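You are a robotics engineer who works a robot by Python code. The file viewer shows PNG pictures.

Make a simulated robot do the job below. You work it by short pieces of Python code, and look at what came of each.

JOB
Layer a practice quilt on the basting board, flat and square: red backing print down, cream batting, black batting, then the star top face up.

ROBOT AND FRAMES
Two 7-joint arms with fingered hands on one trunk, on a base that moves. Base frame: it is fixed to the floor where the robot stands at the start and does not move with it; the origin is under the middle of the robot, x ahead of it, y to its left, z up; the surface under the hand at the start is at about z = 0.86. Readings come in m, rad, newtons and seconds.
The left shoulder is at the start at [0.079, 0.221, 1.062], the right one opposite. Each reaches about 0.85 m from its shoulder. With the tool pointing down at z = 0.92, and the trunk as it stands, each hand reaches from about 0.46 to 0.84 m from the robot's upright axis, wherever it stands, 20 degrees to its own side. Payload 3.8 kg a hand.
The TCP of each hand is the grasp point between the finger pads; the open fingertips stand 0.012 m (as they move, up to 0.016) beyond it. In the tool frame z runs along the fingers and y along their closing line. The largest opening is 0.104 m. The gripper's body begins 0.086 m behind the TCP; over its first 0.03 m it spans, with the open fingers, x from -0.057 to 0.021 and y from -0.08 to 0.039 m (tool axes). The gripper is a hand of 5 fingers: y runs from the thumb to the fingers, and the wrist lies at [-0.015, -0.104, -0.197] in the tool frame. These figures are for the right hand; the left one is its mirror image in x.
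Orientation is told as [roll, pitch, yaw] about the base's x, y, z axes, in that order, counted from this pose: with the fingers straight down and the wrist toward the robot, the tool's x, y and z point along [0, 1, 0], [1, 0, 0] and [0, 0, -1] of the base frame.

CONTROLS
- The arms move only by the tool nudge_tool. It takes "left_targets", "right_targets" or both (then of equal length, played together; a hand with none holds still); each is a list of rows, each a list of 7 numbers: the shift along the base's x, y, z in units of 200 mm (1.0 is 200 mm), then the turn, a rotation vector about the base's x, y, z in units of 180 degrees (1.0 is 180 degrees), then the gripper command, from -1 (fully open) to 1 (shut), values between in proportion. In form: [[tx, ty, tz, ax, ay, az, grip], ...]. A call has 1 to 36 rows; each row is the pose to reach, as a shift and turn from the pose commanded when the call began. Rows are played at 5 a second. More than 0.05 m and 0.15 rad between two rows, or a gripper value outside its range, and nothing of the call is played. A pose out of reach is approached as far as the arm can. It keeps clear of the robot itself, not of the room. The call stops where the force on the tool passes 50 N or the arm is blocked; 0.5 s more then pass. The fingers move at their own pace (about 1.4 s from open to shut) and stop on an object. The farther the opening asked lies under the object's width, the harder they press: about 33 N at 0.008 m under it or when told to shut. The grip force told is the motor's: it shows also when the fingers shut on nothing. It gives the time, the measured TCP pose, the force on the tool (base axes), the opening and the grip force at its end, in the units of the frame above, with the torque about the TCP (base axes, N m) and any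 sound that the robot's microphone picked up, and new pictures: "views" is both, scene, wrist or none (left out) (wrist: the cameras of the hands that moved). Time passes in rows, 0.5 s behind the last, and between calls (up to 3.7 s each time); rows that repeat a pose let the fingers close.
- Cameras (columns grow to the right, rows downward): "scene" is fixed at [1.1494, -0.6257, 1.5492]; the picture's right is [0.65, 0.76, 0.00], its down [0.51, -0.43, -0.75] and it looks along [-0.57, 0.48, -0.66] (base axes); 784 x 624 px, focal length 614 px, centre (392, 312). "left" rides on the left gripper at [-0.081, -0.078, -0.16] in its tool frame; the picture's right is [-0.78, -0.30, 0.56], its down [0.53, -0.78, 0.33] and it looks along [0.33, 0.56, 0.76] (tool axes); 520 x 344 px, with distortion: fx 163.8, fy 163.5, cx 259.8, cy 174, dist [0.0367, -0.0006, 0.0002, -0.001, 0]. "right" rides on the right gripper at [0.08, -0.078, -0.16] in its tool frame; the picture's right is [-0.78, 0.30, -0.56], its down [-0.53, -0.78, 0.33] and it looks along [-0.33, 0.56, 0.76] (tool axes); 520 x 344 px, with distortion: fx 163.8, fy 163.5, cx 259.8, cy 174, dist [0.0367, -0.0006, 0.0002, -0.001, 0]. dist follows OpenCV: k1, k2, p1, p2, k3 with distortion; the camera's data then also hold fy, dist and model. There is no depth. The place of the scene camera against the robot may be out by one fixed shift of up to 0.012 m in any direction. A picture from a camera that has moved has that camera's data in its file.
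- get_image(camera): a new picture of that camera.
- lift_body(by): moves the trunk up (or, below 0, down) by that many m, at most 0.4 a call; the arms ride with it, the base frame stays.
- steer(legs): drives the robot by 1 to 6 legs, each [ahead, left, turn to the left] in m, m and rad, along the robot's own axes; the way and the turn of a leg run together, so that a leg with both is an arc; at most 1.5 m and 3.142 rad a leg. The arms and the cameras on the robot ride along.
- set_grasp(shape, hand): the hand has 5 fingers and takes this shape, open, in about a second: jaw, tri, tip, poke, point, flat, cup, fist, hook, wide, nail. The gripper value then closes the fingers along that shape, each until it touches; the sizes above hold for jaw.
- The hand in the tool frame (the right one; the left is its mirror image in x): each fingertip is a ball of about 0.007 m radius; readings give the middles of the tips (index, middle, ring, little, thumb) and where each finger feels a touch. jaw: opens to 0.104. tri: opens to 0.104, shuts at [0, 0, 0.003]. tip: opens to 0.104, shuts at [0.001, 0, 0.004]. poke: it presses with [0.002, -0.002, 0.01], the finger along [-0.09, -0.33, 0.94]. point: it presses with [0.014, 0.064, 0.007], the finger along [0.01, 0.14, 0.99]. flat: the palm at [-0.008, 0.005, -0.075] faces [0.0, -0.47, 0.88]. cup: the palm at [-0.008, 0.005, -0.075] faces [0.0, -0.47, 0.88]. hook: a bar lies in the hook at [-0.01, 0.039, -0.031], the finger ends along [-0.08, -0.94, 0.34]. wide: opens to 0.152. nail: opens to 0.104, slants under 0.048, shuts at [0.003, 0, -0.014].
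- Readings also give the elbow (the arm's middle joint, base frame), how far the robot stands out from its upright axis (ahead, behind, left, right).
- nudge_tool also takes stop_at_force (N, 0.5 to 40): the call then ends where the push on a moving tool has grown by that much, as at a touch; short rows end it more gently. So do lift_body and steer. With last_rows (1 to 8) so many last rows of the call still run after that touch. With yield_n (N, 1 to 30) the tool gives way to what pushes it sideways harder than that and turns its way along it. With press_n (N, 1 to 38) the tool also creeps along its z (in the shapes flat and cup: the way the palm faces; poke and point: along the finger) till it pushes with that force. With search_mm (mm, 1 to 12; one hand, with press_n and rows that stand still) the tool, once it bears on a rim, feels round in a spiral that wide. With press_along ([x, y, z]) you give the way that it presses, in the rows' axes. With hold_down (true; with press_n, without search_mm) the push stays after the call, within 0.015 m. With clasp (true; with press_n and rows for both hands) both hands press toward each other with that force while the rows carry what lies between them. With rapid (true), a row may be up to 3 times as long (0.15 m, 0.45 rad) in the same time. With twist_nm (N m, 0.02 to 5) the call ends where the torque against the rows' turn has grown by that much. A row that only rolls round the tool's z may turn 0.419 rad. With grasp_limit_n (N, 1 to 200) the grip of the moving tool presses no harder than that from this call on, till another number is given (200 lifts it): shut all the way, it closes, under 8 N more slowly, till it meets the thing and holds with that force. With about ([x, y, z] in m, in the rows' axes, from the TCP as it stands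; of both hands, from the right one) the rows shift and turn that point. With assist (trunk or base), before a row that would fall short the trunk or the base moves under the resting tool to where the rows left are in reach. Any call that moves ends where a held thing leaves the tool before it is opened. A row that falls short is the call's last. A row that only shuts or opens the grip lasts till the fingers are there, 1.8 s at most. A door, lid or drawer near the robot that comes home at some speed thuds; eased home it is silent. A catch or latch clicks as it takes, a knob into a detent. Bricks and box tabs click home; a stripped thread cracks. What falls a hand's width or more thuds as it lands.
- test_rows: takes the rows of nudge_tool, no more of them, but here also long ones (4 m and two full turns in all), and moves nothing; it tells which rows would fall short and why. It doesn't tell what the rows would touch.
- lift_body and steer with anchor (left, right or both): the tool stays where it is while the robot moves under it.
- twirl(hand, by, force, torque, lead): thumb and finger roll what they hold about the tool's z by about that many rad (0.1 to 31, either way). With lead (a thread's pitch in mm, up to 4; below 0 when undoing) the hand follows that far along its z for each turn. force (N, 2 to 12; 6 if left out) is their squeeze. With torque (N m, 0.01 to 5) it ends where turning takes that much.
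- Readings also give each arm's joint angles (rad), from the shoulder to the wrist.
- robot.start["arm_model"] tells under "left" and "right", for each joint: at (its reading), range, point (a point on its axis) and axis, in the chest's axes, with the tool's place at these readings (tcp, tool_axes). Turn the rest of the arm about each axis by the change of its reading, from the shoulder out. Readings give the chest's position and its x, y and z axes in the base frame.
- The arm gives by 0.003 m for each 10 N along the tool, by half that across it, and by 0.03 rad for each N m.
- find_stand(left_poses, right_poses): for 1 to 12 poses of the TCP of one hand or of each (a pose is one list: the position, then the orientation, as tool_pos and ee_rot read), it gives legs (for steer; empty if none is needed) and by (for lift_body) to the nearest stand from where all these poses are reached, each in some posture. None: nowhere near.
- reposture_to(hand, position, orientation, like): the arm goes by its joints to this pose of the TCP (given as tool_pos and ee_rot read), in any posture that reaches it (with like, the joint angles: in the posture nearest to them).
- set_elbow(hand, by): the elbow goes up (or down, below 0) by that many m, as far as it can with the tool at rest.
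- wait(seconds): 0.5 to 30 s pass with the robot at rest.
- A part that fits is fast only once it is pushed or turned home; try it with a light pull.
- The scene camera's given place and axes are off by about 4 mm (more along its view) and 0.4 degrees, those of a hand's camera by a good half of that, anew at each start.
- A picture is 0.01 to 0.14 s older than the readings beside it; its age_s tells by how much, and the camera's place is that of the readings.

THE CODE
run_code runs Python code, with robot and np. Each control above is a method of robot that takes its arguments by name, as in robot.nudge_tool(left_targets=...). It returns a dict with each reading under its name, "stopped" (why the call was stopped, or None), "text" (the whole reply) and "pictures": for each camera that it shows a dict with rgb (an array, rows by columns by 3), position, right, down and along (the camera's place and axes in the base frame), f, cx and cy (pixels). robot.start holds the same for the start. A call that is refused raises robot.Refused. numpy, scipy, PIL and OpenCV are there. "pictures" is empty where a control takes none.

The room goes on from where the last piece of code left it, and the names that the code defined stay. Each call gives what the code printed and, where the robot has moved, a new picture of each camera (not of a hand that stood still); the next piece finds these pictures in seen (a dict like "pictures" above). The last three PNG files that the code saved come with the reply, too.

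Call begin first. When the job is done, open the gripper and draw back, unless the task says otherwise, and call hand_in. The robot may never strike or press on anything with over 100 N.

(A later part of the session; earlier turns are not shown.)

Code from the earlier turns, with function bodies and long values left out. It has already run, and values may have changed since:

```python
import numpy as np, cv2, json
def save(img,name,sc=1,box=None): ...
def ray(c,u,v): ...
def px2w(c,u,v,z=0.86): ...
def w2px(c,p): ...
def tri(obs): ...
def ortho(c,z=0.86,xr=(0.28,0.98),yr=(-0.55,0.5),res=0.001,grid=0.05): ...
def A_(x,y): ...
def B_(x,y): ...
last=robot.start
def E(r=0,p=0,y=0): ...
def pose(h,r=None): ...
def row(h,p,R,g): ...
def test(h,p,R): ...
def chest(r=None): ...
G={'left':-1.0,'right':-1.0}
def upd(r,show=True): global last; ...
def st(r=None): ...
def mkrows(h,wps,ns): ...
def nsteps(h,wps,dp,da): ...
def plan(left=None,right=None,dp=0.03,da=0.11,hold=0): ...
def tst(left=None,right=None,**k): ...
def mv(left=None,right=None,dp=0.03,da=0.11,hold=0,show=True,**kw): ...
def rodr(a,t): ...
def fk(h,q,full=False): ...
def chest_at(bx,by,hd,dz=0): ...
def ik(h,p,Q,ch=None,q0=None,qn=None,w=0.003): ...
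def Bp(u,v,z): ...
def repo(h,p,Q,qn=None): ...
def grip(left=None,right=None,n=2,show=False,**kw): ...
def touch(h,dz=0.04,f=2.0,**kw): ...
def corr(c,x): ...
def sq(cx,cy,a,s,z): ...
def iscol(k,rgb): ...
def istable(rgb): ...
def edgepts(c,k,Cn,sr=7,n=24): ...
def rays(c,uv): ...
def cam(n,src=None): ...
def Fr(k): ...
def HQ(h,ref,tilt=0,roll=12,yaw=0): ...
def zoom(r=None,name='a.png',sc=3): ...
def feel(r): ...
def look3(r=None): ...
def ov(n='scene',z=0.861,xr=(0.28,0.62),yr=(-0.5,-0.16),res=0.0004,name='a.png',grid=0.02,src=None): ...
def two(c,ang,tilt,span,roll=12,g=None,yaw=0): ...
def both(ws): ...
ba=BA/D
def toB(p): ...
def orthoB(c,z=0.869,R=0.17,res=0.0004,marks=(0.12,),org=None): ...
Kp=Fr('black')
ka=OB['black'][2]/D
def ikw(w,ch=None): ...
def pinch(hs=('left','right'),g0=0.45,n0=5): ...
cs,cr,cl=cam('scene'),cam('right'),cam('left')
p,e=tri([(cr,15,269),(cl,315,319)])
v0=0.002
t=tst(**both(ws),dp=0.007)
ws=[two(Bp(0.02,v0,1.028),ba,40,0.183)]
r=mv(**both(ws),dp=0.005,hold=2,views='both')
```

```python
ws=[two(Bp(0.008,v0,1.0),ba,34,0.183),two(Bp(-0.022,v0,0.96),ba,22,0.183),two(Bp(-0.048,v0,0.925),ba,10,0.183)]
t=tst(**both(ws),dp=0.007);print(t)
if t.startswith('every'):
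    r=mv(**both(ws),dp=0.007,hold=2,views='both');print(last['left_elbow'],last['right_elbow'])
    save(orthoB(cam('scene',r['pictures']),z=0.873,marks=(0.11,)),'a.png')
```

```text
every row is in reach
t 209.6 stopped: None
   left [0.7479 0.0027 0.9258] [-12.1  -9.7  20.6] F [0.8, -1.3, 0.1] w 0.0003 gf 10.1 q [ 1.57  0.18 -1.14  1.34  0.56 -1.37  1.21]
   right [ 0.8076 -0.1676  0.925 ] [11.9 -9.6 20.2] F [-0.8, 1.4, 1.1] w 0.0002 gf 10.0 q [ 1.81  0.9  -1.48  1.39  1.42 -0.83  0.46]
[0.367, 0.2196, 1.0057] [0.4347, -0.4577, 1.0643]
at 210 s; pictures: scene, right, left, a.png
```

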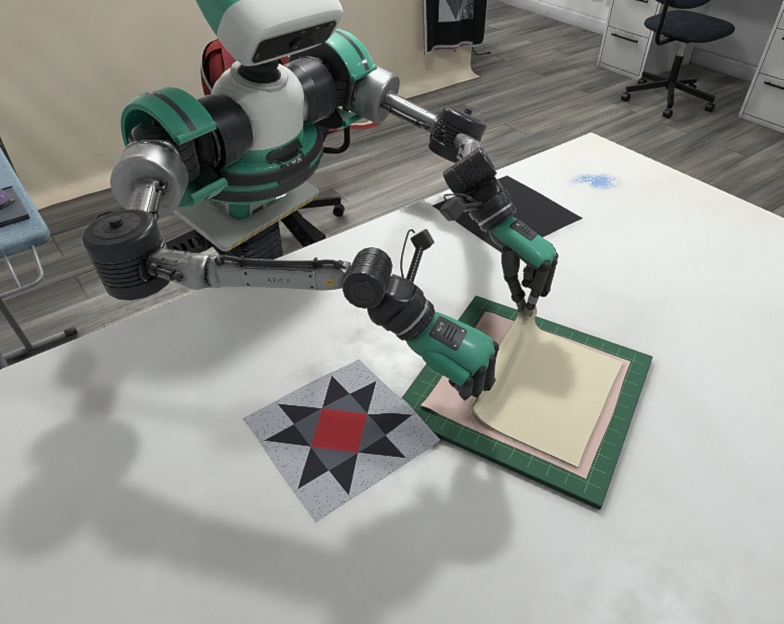

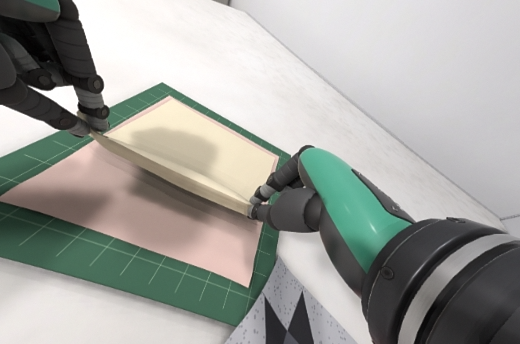

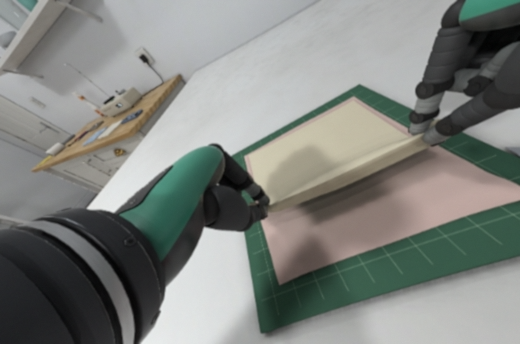

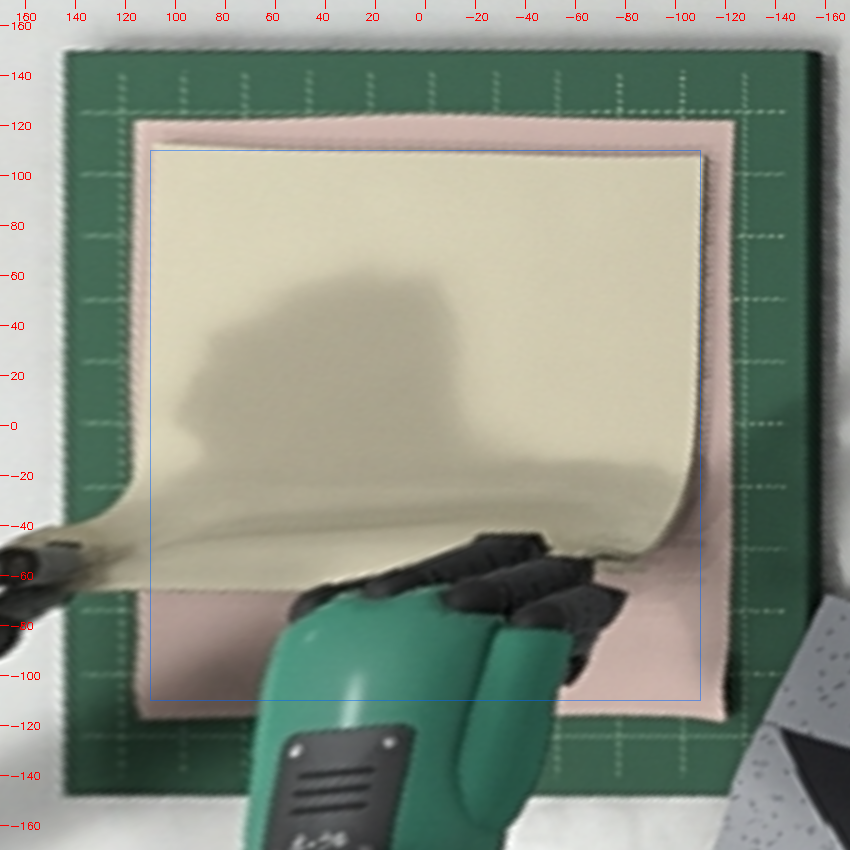

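```python
wl=(Bp(-0.059,v0+0.0915,0.904),HQ('left',ba,0),None);wr=(Bp(-0.057,v0-0.0925,0.904),HQ('right',ba,0),None)
r=mv(left=wl,right=wr,dp=0.004,da=0.04,hold=2,views='both');print(toB(pose('left')[0]),toB(pose('right')[0]))
save(orthoB(cam('scene',r['pictures']),z=0.873,marks=(0.11,)),'a.png');look3(r)
```

```text
t 211.4 stopped: None
   left [ 0.7364 -0.0032  0.9048] [-12.   -0.2  20.6] F [1.2, -3.2, 0.2] w 0.0003 gf 10.5 q [ 1.56  0.14 -1.09  1.24  0.68 -1.42  1.14]
   right [ 0.8039 -0.1758  0.9041] [12.2  0.1 20.5] F [-0.9, 3.7, 0.0] w 0.0002 gf 10.1 q [ 1.81  0.82 -1.48  1.25  1.53 -0.98  0.36]
[-0.0599  0.0922  0.9048] [-0.0567 -0.0931  0.9041]
at 212 s; pictures: scene, right, left, a.png, b.png, c.png
```

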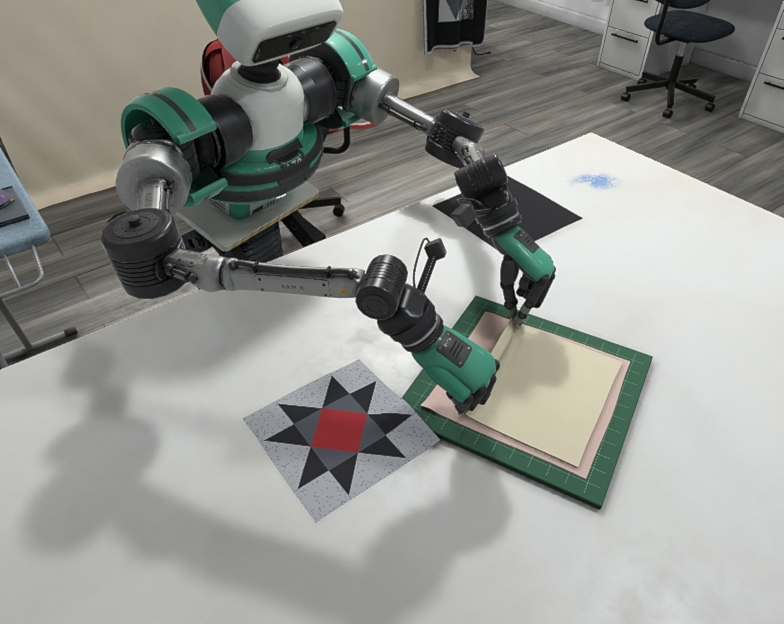

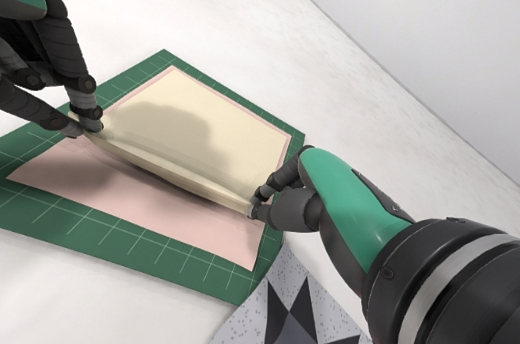

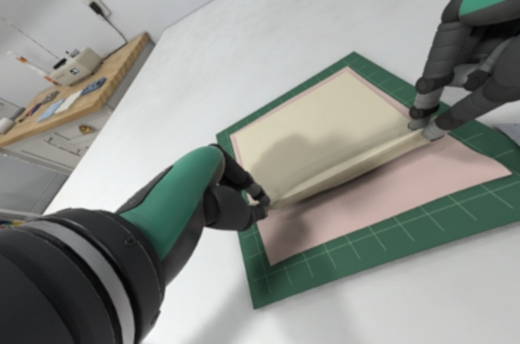

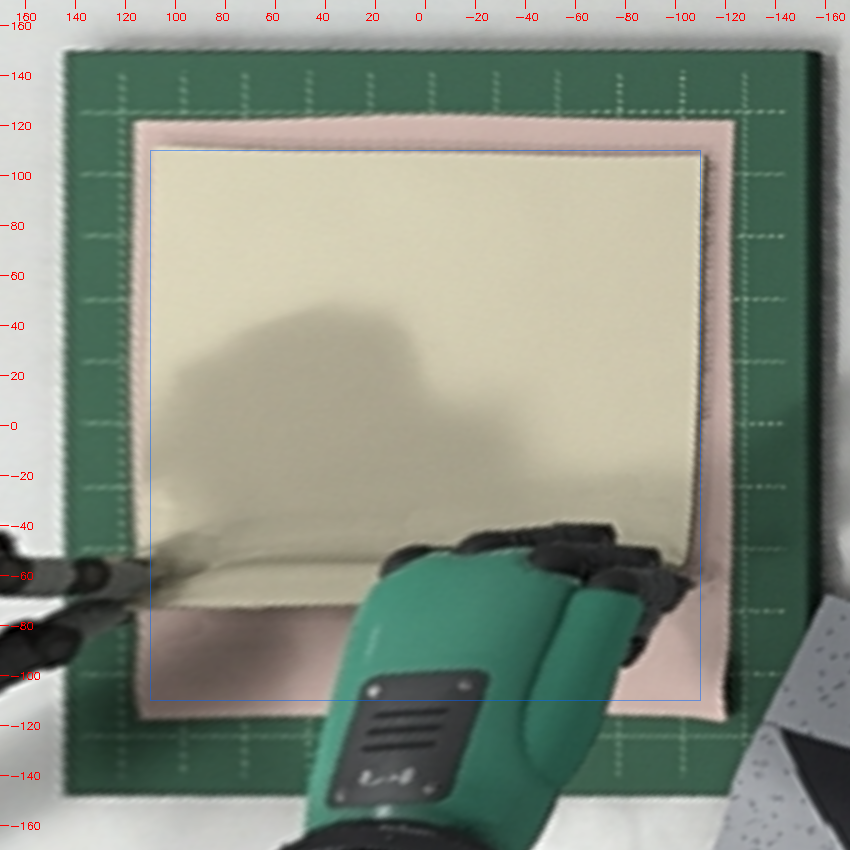

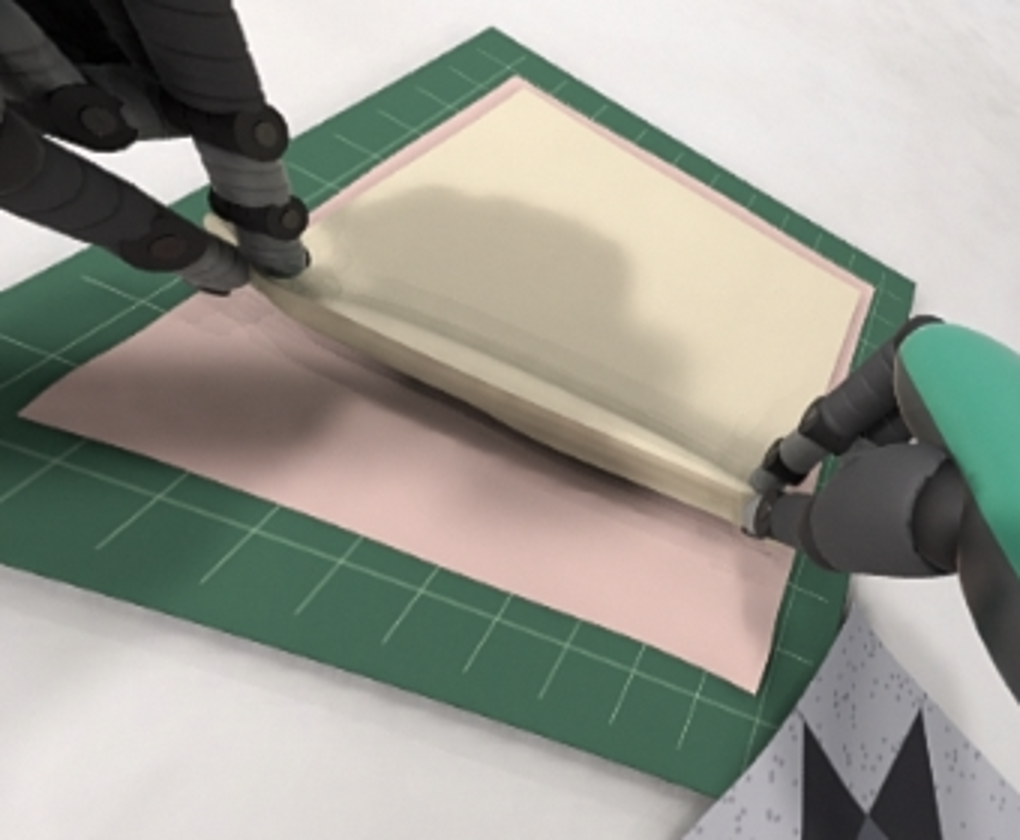

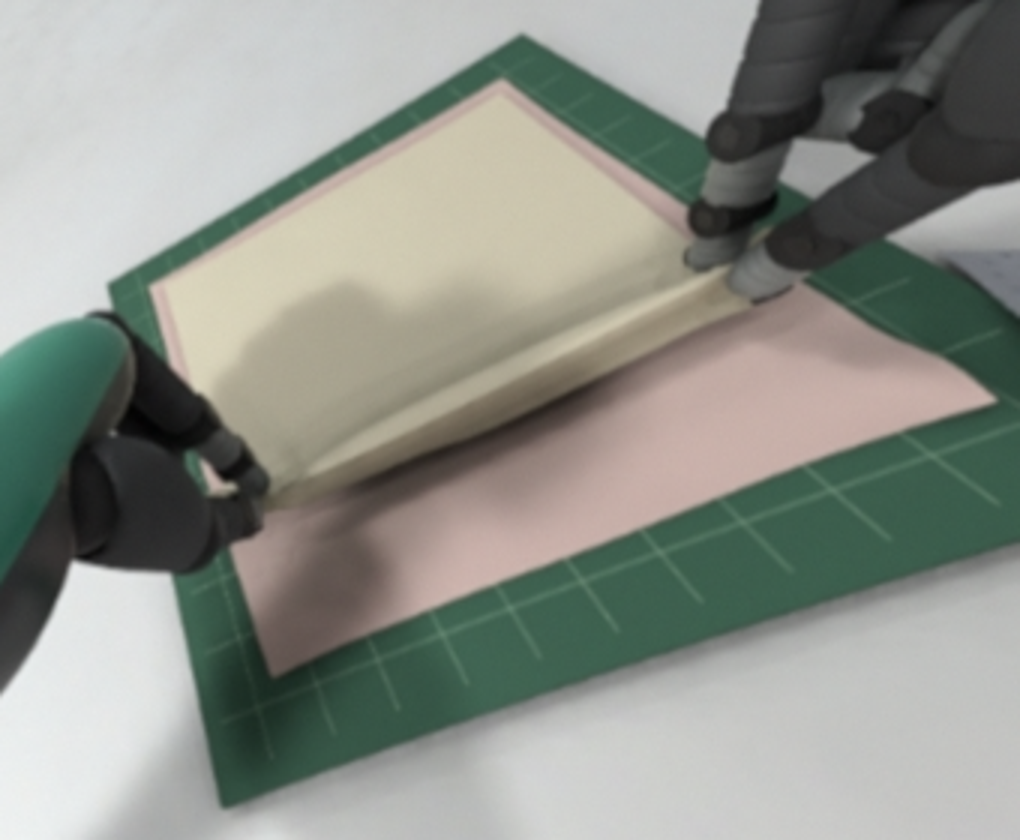

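```python
wl=(Bp(-0.057,0.0905,0.908),HQ('left',ba,0),None);wr=(Bp(-0.055,-0.0895,0.908),HQ('right',ba,0),None)
r=mv(left=wl,right=wr,dp=0.003,hold=2)
wl=(Bp(-0.064,0.0905,0.909),HQ('left',ba,0),0.3);wr=(Bp(-0.062,-0.0895,0.909),HQ('right',ba,0),0.3)
pl_=plan(wl,wr,dp=0.003,hold=4)
for k in pl_:
    for rw in pl_[k]: rw[6]=0.3
r=upd(robot.nudge_tool(**pl_,views='both'));G['left']=G['right']=0.3;feel(r)
save(orthoB(cam('scene',r['pictures']),z=0.873,marks=(0.11,)),'a.png');look3(r)
```

```text
t 212.7 stopped: None
   left [ 0.7419 -0.0015  0.9068] [-11.9  -0.3  20.6] F [0.5, -0.6, -0.1] w 0.0003 gf 9.9 q [ 1.57  0.13 -1.09  1.22  0.68 -1.41  1.13]
   right [ 0.8058 -0.1719  0.9081] [12.1 -0.1 20.3] F [0.1, 0.9, 0.3] w 0.0002 gf 9.1 q [ 1.82  0.8  -1.48  1.24  1.53 -0.98  0.37]
t 214.4 stopped: None
   left [ 0.7314 -0.007   0.9105] [-12.3   0.3  20. ] F [0.4, 0.7, -0.5] w 0.0388 gf 0.0 q [ 1.56  0.14 -1.08  1.26  0.68 -1.44  1.14]
   right [ 0.7982 -0.1754  0.9091] [12.1 -0.1 20.3] F [0.2, -0.6, 0.8] w 0.0382 gf 0.0 q [ 1.82  0.83 -1.48  1.29  1.52 -0.99  0.39]
   left idx [-0.0001, 0.0259, 0.003] th [0.0004, -0.0261, 0.0023] touch None mean [-0.21, -0.16, 0.1]
   right idx [-0.0002, 0.0261, 0.0037] th [-0.0001, -0.026, 0.0027] touch None mean [-0.06, -0.13, 0.25]
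at 214 s; pictures: scene, right, left, a.png, b.png, c.png
```

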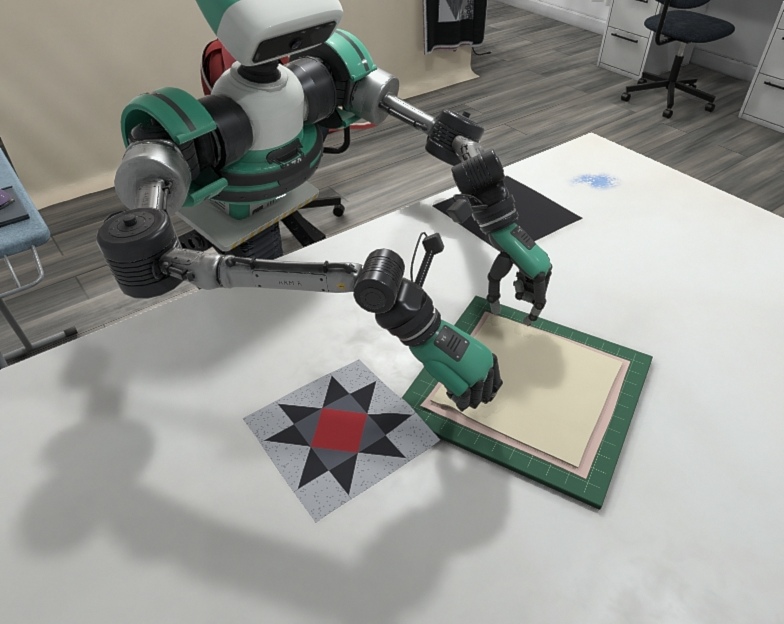

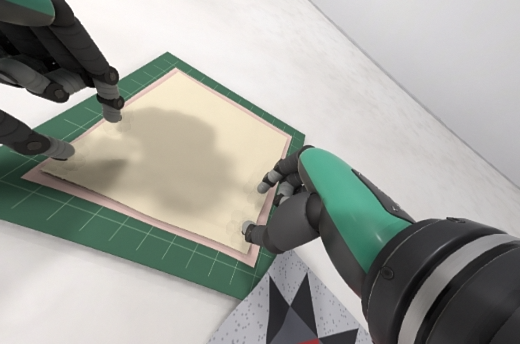

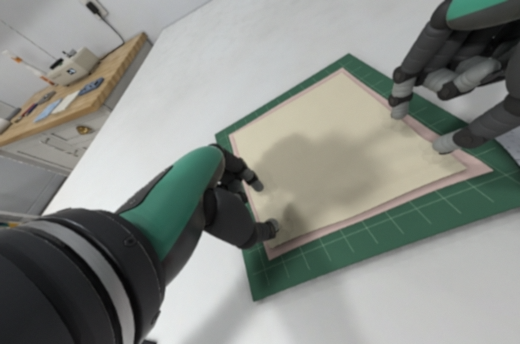

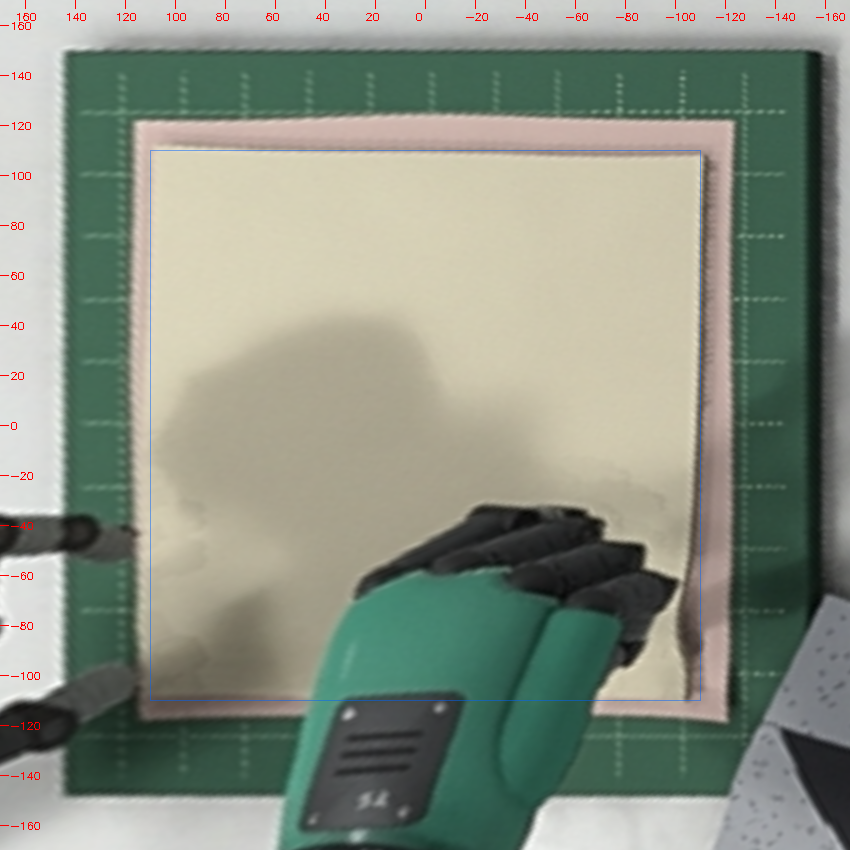

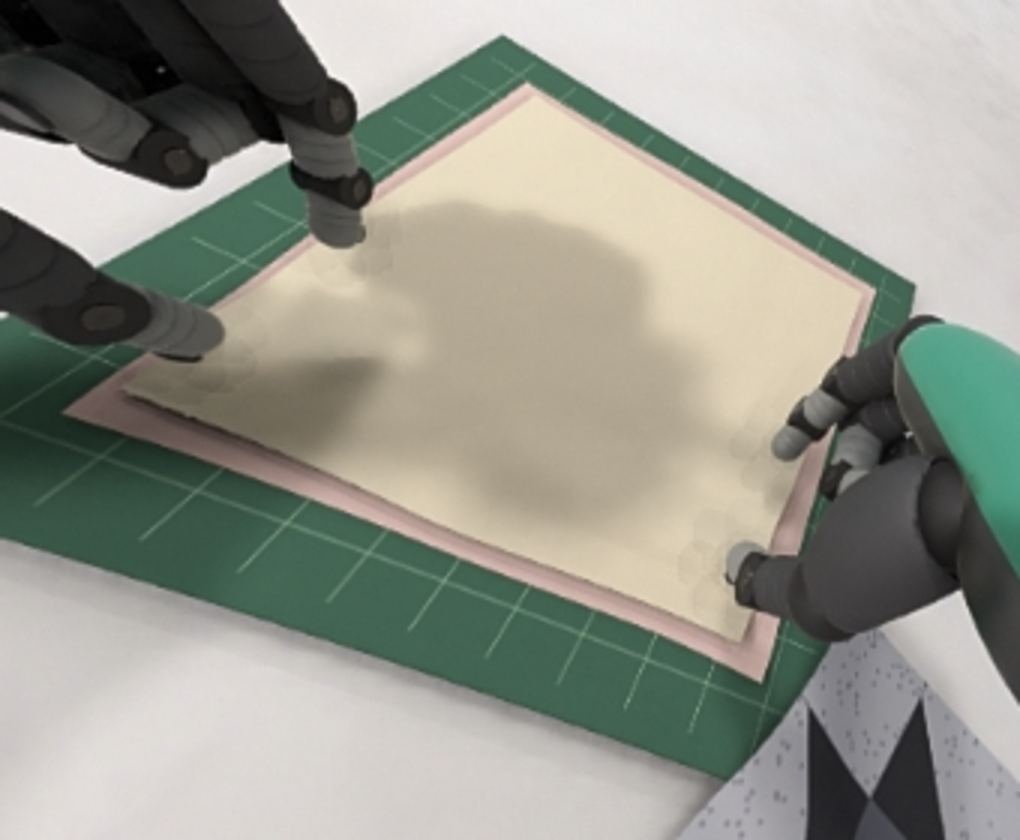

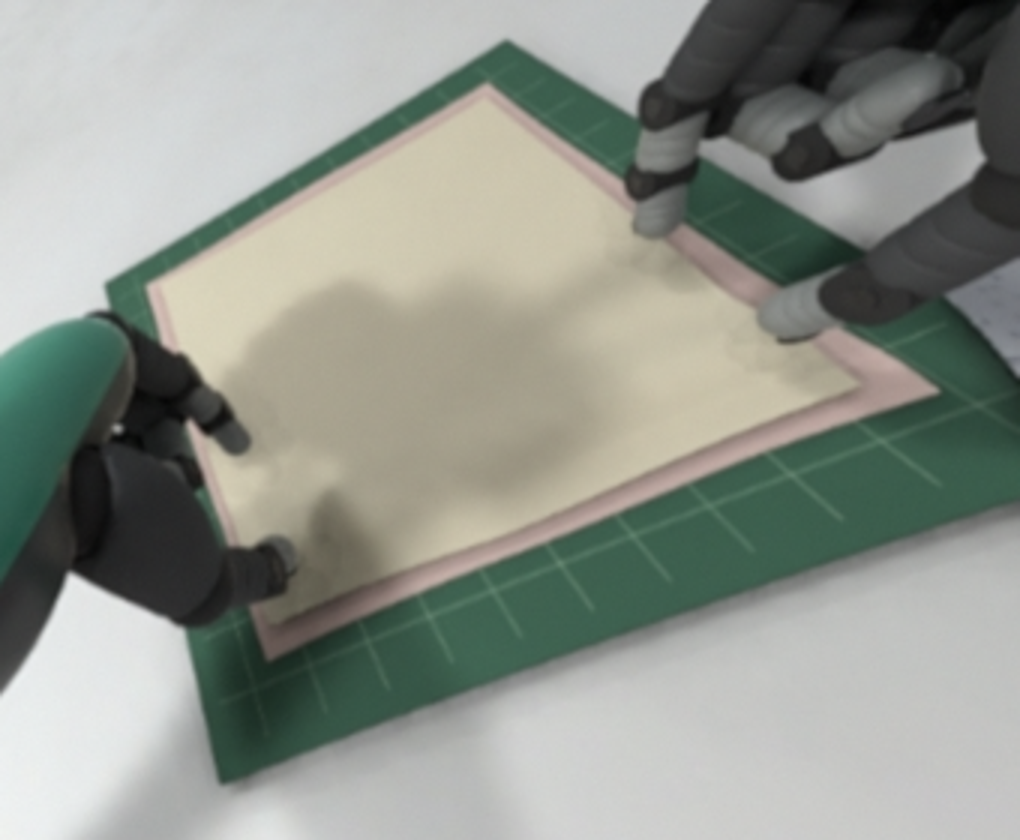

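```python
ws=[two(Bp(-0.07,0,0.95),ba,0,0.182,g=0.3),two(Bp(-0.22,0.03,0.99),ba,5,0.2,g=0.45)]
r=mv(**both(ws),dp=0.02,hold=1,views='both')
save(orthoB(cam('scene',r['pictures']),z=0.873,marks=(0.11,)),'a.png');save(r['pictures']['scene']['rgb'],'b.png',4,(400,280,660,500))
for tl,rl in ((0,12),(0,15)):
    w0=two(Kp(-0.083,0,0.92),ka,tl,0.182,rl,g=0.45);w1=two(Kp(-0.083,0,0.873),ka,tl,0.182,rl,g=0.45)
    print(tst(**both([w0,w1,two(Kp(-0.04,0,1.0),ka,10,0.182,rl),two(Kp(0.03,0,1.1),ka,25,0.182,rl)]),dp=0.04))
```

```text
t 217.6 stopped: None
   left [ 0.5751 -0.0223  0.9893] [-11.6  -5.   20.2] F [0.2, -0.1, -1.0] w 0.0302 gf 0.1 q [ 1.6   0.34 -1.06  1.98  0.76 -1.85  1.47]
   right [ 0.642  -0.2088  0.9898] [11.5 -4.7 20.4] F [0.5, -0.1, 1.0] w 0.0267 gf 0.0 q [ 1.99  1.32 -1.44  2.05  1.47 -1.12  0.7 ]
every row is in reach
every row is in reach
at 218 s; pictures: scene, right, left, a.png, b.png
```

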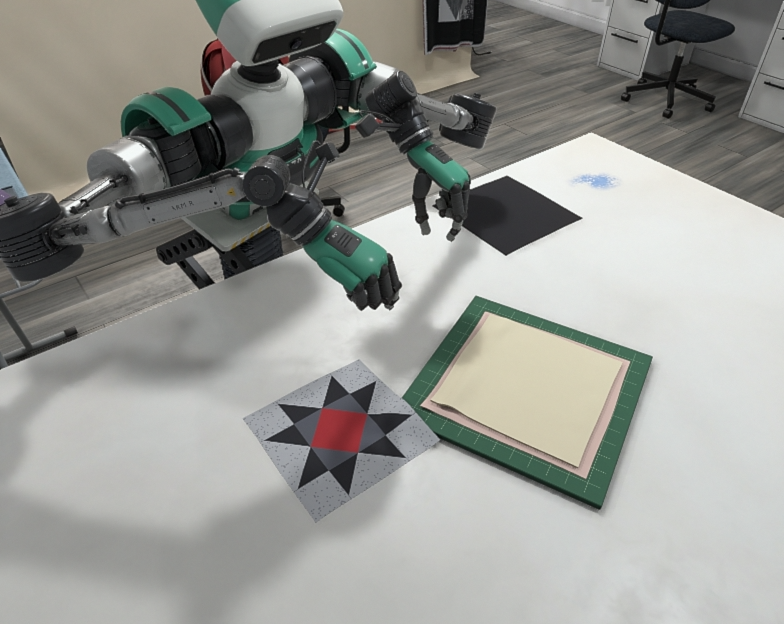

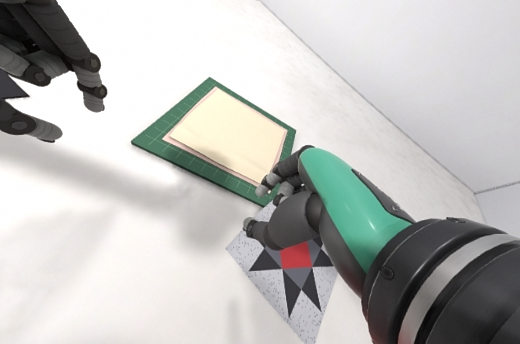

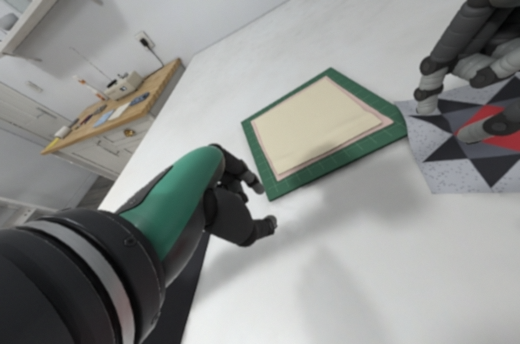

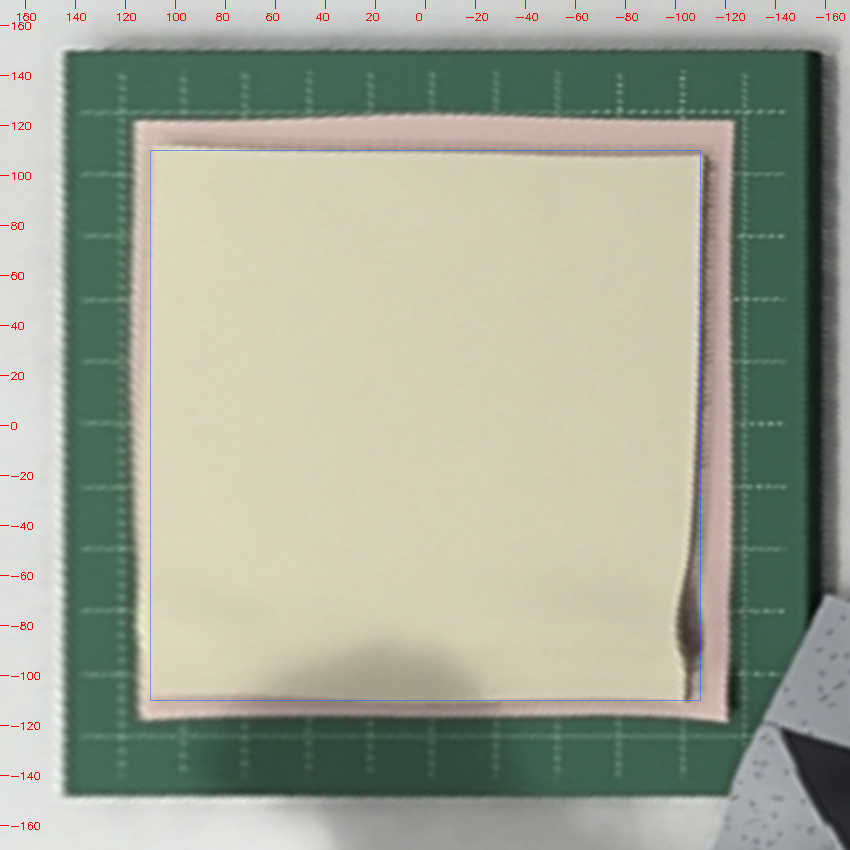

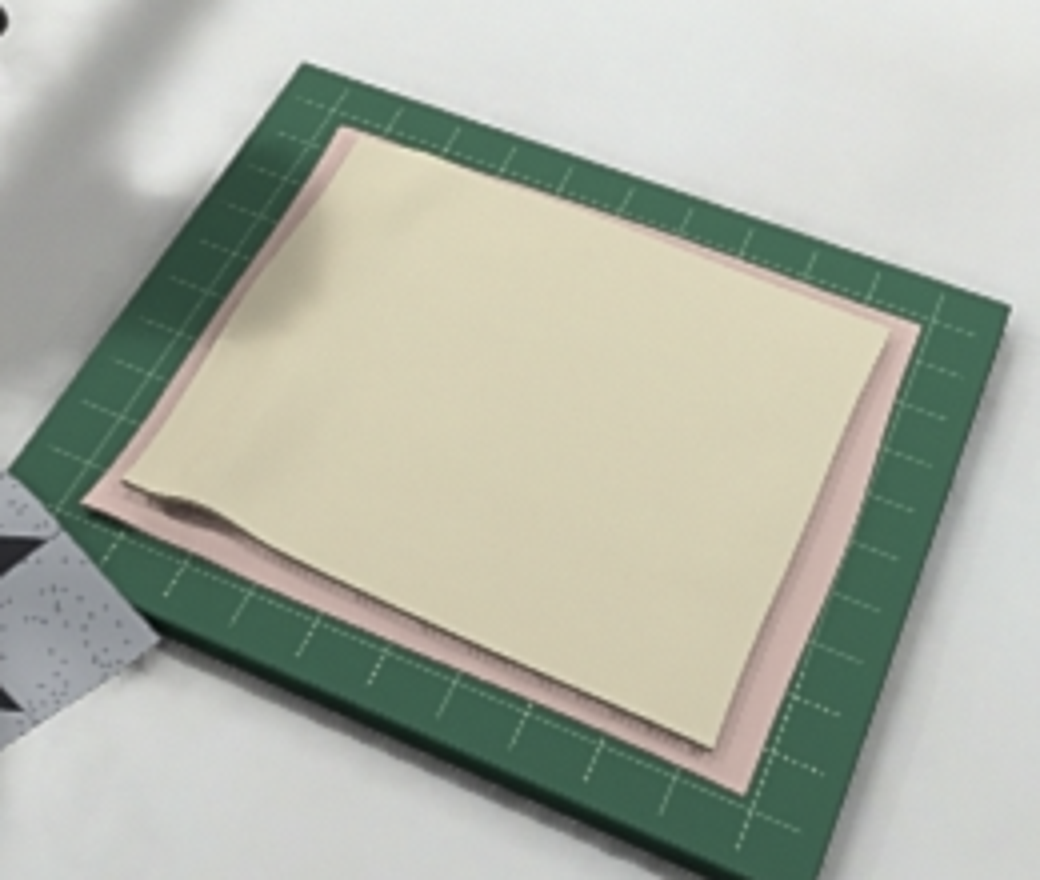

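```python
ws=[two([0.52,0.12,0.98],10,3,0.2,g=0.6),two(Kp(-0.088,0,0.92),ka,0,0.182,g=0.6)]
t=tst(**both(ws),dp=0.02);print(t)
r=mv(**both(ws),dp=0.02,hold=1)
r=mv(**both([two(Kp(-0.088,0,0.879),ka,0,0.182,g=0.6)]),dp=0.008,hold=2,views='both');print(last['left_elbow'],last['right_elbow'])
print(Kp(-0.088,0.091,0),Kp(-0.088,-0.091,0))
zoom(r)
```

```text
every row is in reach
t 223.3 stopped: None
   left [0.393  0.3684 0.9215] [-12.2  -0.3  -3.6] F [-0.4, 0.0, -0.1] w 0.0215 gf 0.0 q [ 1.2   2.   -0.97  2.11  2.1  -0.85 -0.17]
   right [0.3829 0.1849 0.9178] [12.2 -0.2 -3.4] F [-0.4, 0.2, -0.8] w 0.02 gf 0.1 q [ 2.03 -0.21 -1.56  1.75  1.15 -1.75  2.27]
t 224.9 stopped: None
   left [0.3952 0.3695 0.8781] [-11.9  -0.1  -3.6] F [0.6, 0.0, -0.2] w 0.0215 gf 0.0 q [ 1.16  1.98 -1.06  2.12  2.06 -0.74 -0.2 ]
   right [0.3808 0.1898 0.8798] [12.1 -0.2 -4. ] F [-0.2, -0.3, -0.4] w 0.02 gf 0.1 q [ 1.98 -0.24 -1.64  1.74  1.09 -1.72  2.32]
[-0.0246, 0.3941, 1.1315] [0.4336, -0.1441, 1.1098]
[0.3946 0.3693 0.    ] [0.3827 0.1877 0.    ]
at 225 s; pictures: scene, right, left, a.png
```

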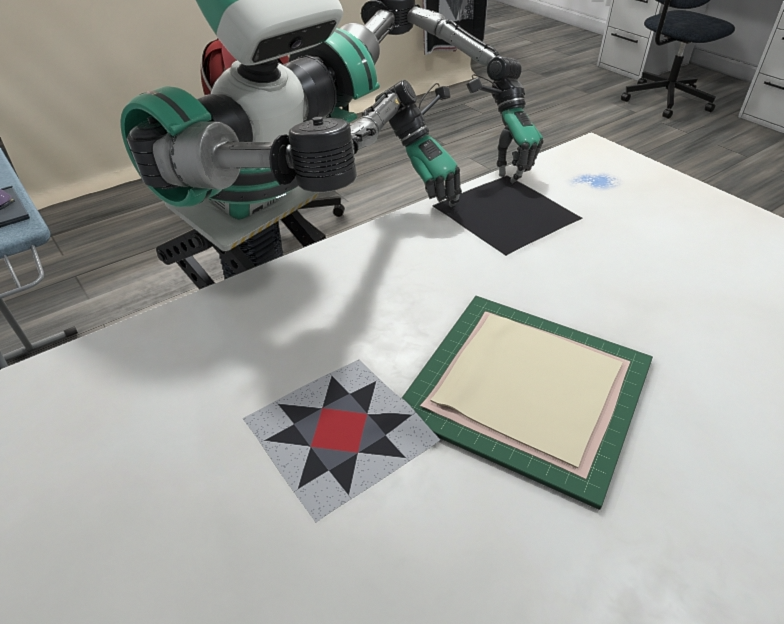

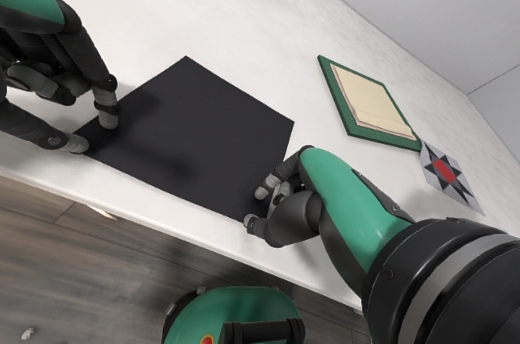

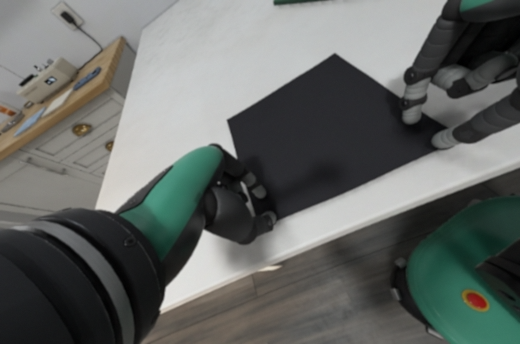

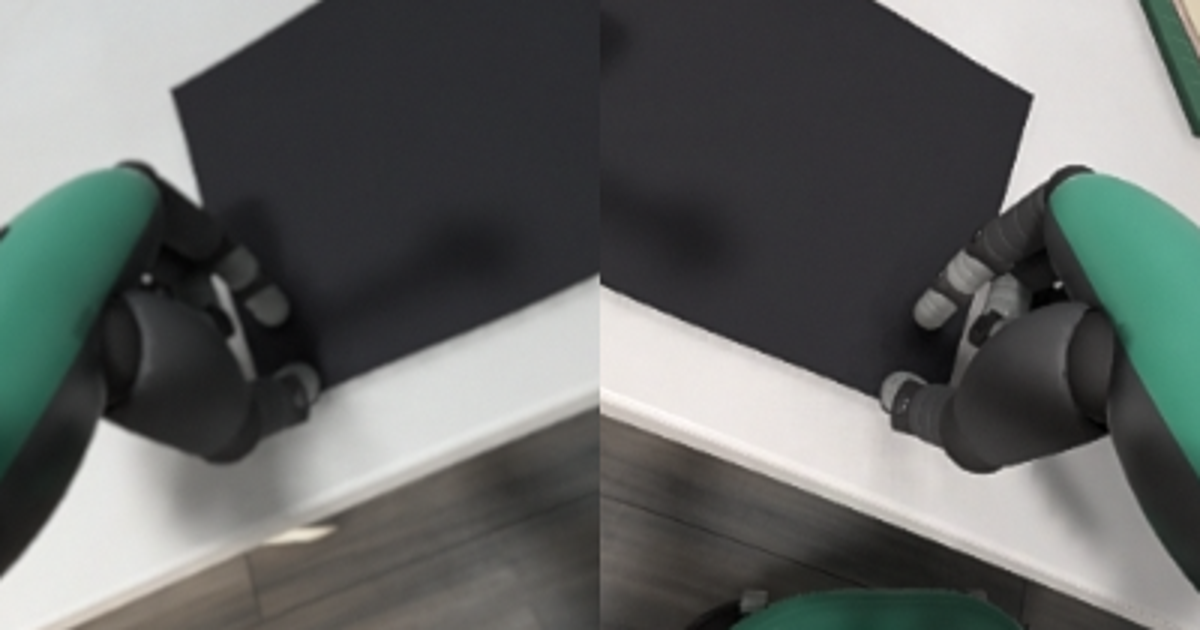

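```python
def pinch(hs=('left','right'),g0=0.45,n0=5,lim=10,n1=5):
    rows=[[0,0,0,0,0,0,g] for g in [g0]*n0+[1]*n1]
    r=upd(robot.nudge_tool(**{h+'_targets':rows for h in hs},press_n=3,press_along=[0,0,-1],grasp_limit_n=lim))
    for h in hs: G[h]=1.0
    feel(r);return r
r=mv(**both([two(Kp(-0.0875,0,0.877),ka,0,0.182,g=0.6)]),dp=0.005,hold=2)
r=pinch(g0=0.6,lim=6,n1=7)
if r['stopped']: r=grip(left=1,right=1,n=4,show=True,press_n=3,press_along=[0,0,-1])
pl,Ql=pose('left');pr,Qr=pose('right')
r=mv(left=(pl+[0,0,0.02],Ql,1),right=(pr+[0,0,0.02],Qr,1),dp=0.005,hold=1,views='both');feel(r)
def look3(r=None,gam=1.0):
    p=(r or {}).get('pictures') or seen
    f=lambda a:255*(a/255.)**gam
    if 'right' in p: save(f(p['right']['rgb']),'b.png',3,(0,40,340,320))
    if 'left' in p: save(f(p['left']['rgb']),'c.png',3,(180,40,520,320))
look3(r,0.6)
```

```text
t 225.7 stopped: None
   left [0.3935 0.3694 0.8761] [-11.9  -0.1  -3.6] F [0.6, 0.5, 0.8] w 0.0215 gf 0.0 q [ 1.16  1.98 -1.06  2.12  2.06 -0.74 -0.2 ]
   right [0.3842 0.1867 0.8783] [11.9  0.1 -3.5] F [-0.1, 0.3, -0.5] w 0.02 gf 0.0 q [ 2.   -0.23 -1.65  1.74  1.11 -1.7   2.31]
t 228.6 stopped: None
   left [0.3923 0.3684 0.8752] [-11.9  -0.1  -3.6] F [0.3, -0.8, 1.7] w 0.0 gf 5.8 q [ 1.16  1.98 -1.06  2.12  2.06 -0.74 -0.2 ]
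   right [0.3842 0.188  0.8756] [12.  -0.1 -3.6] F [-0.2, -0.4, 3.0] w 0.0 gf 6.0 q [ 2.   -0.23 -1.65  1.75  1.1  -1.69  2.31]
   left idx [-0.0022, 0.0013, 0.0032] th [0.0008, -0.0076, 0.0039] touch None mean [-0.05, -0.02, 2.72]
   right idx [0.0011, 0.0073, 0.0044] th [0.0005, -0.0084, 0.004] touch None mean [0.45, 0.21, 2.63]
t 230.5 stopped: None
   left [0.394  0.3692 0.8939] [-11.9  -0.1  -3.6] F [0.7, 0.3, -0.7] w 0.0 gf 6.4 q [ 1.18  1.99 -1.02  2.12  2.08 -0.79 -0.18]
   right [0.3845 0.1885 0.8937] [11.8  0.1 -3.6] F [0.0, -0.7, -0.2] w 0.0 gf 5.9 q [ 2.01 -0.22 -1.61  1.74  1.13 -1.72  2.29]
   left idx [-0.0026, 0.0015, 0.0027] th [0.0006, -0.006, 0.0045] touch None mean None
   right idx [0.0011, 0.0073, 0.0044] th [0.0003, -0.0072, 0.0033] touch None mean None
at 231 s; pictures: scene, right, left, b.png, c.png
```

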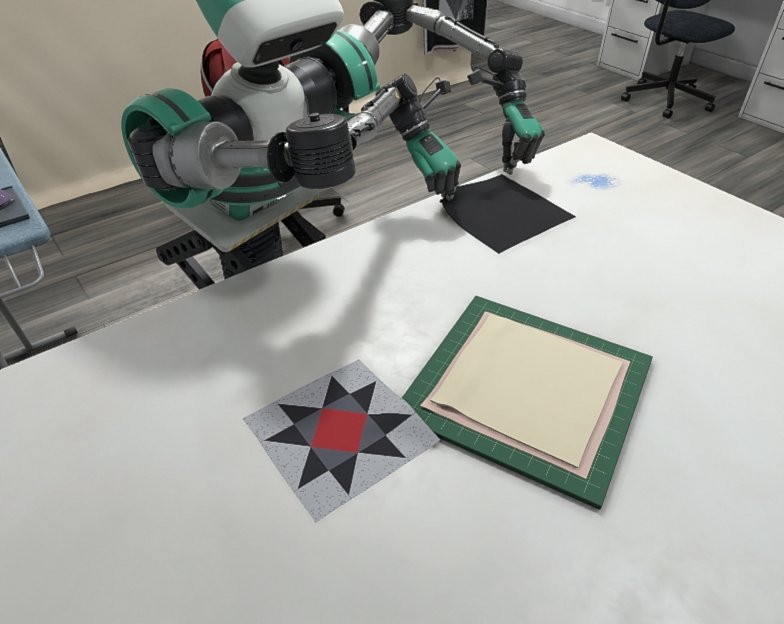

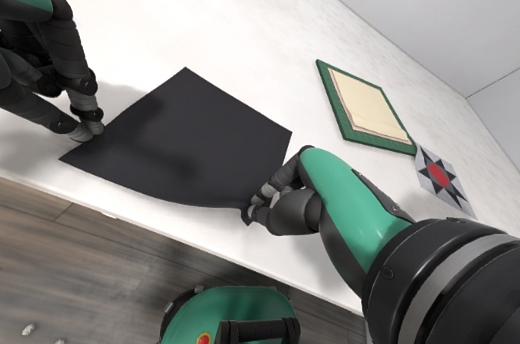

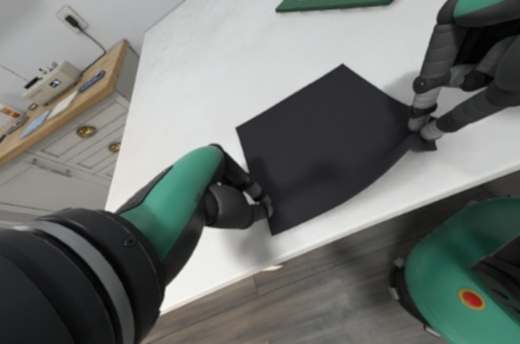

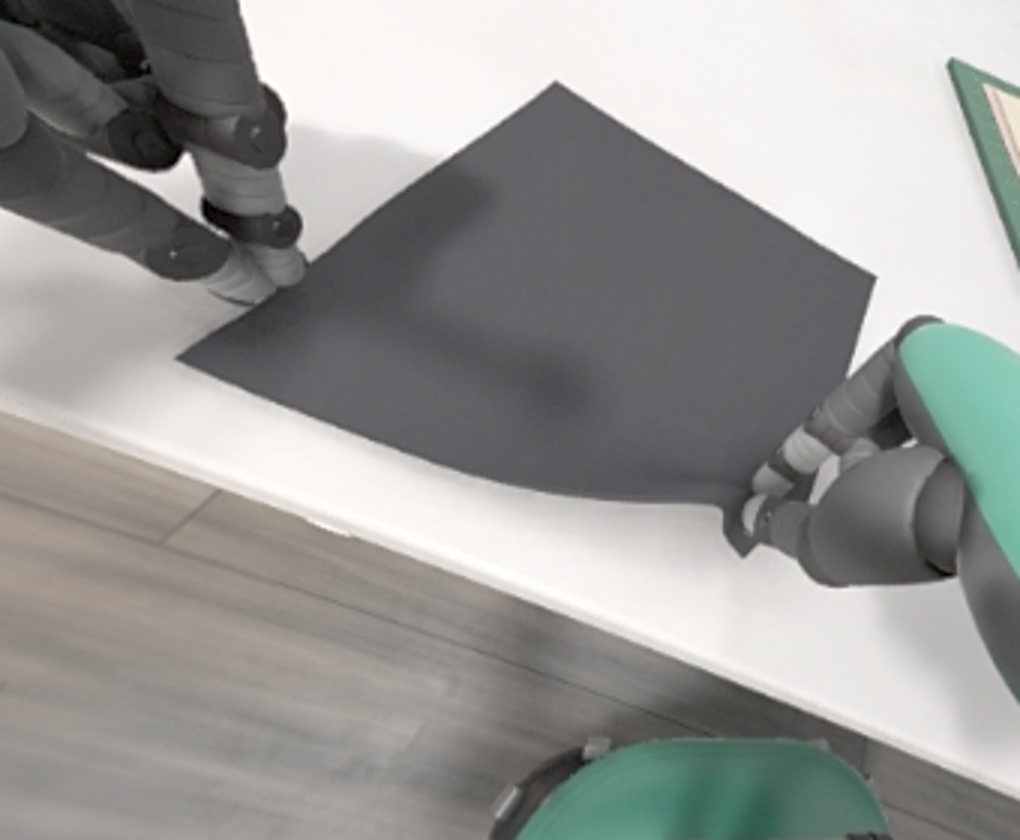

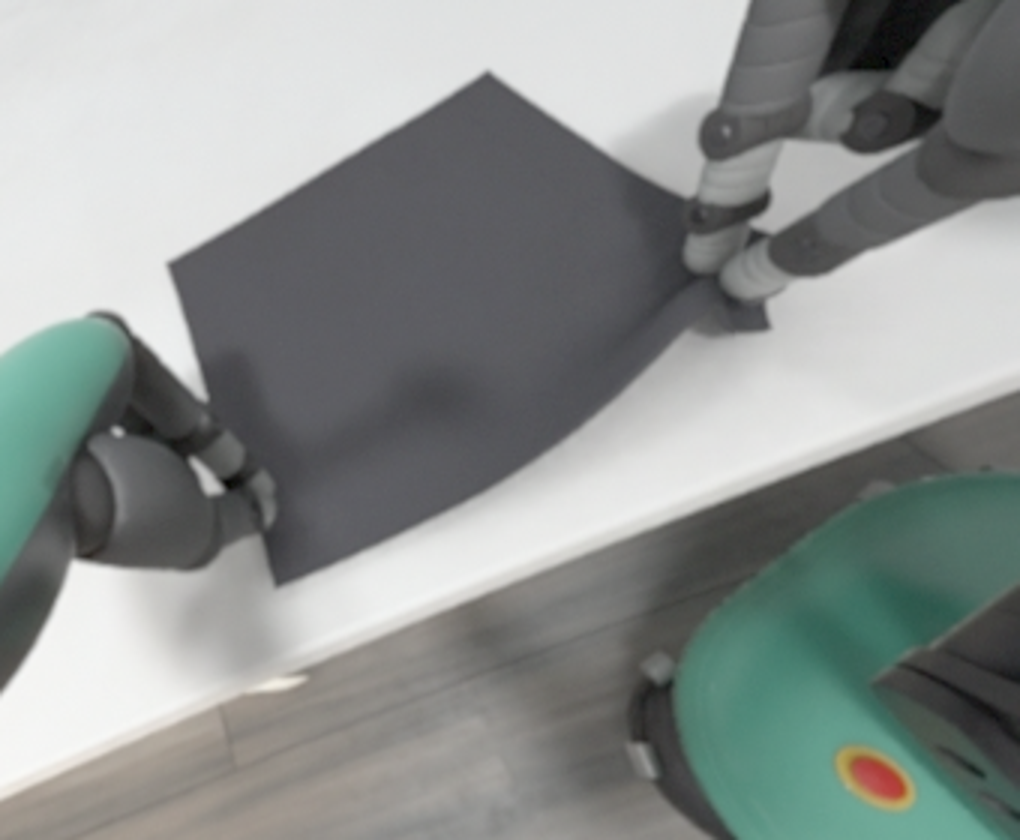

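```python
pl,Ql=pose('left');pr,Qr=pose('right')
r=mv(left=(pl+[0,0,0.005],Ql,0.45),right=(pr-[0,0,0.012],Qr,1),dp=0.004,hold=3,views='both')
for n,nm in (('right','b.png'),('left','c.png')):
    im=ortho(cam(n,r['pictures']),0.863,(0.32,0.62),(0.12,0.42),0.0004,0.02);save(255*(im/255.)**0.7,nm)
```

```text
t 233.1 stopped: None
   left [0.3941 0.3697 0.8999] [-11.9  -0.1  -3.6] F [-0.4, -0.7, 0.4] w 0.0284 gf 0.1 q [ 1.18  1.99 -1.01  2.11  2.08 -0.81 -0.18]
   right [0.3849 0.1862 0.8814] [11.8  0.1 -3.5] F [0.4, 0.1, -0.1] w 0.0 gf 6.2 q [ 2.   -0.22 -1.64  1.75  1.11 -1.7   2.3 ]
at 233 s; pictures: scene, right, left, b.png, c.png
```

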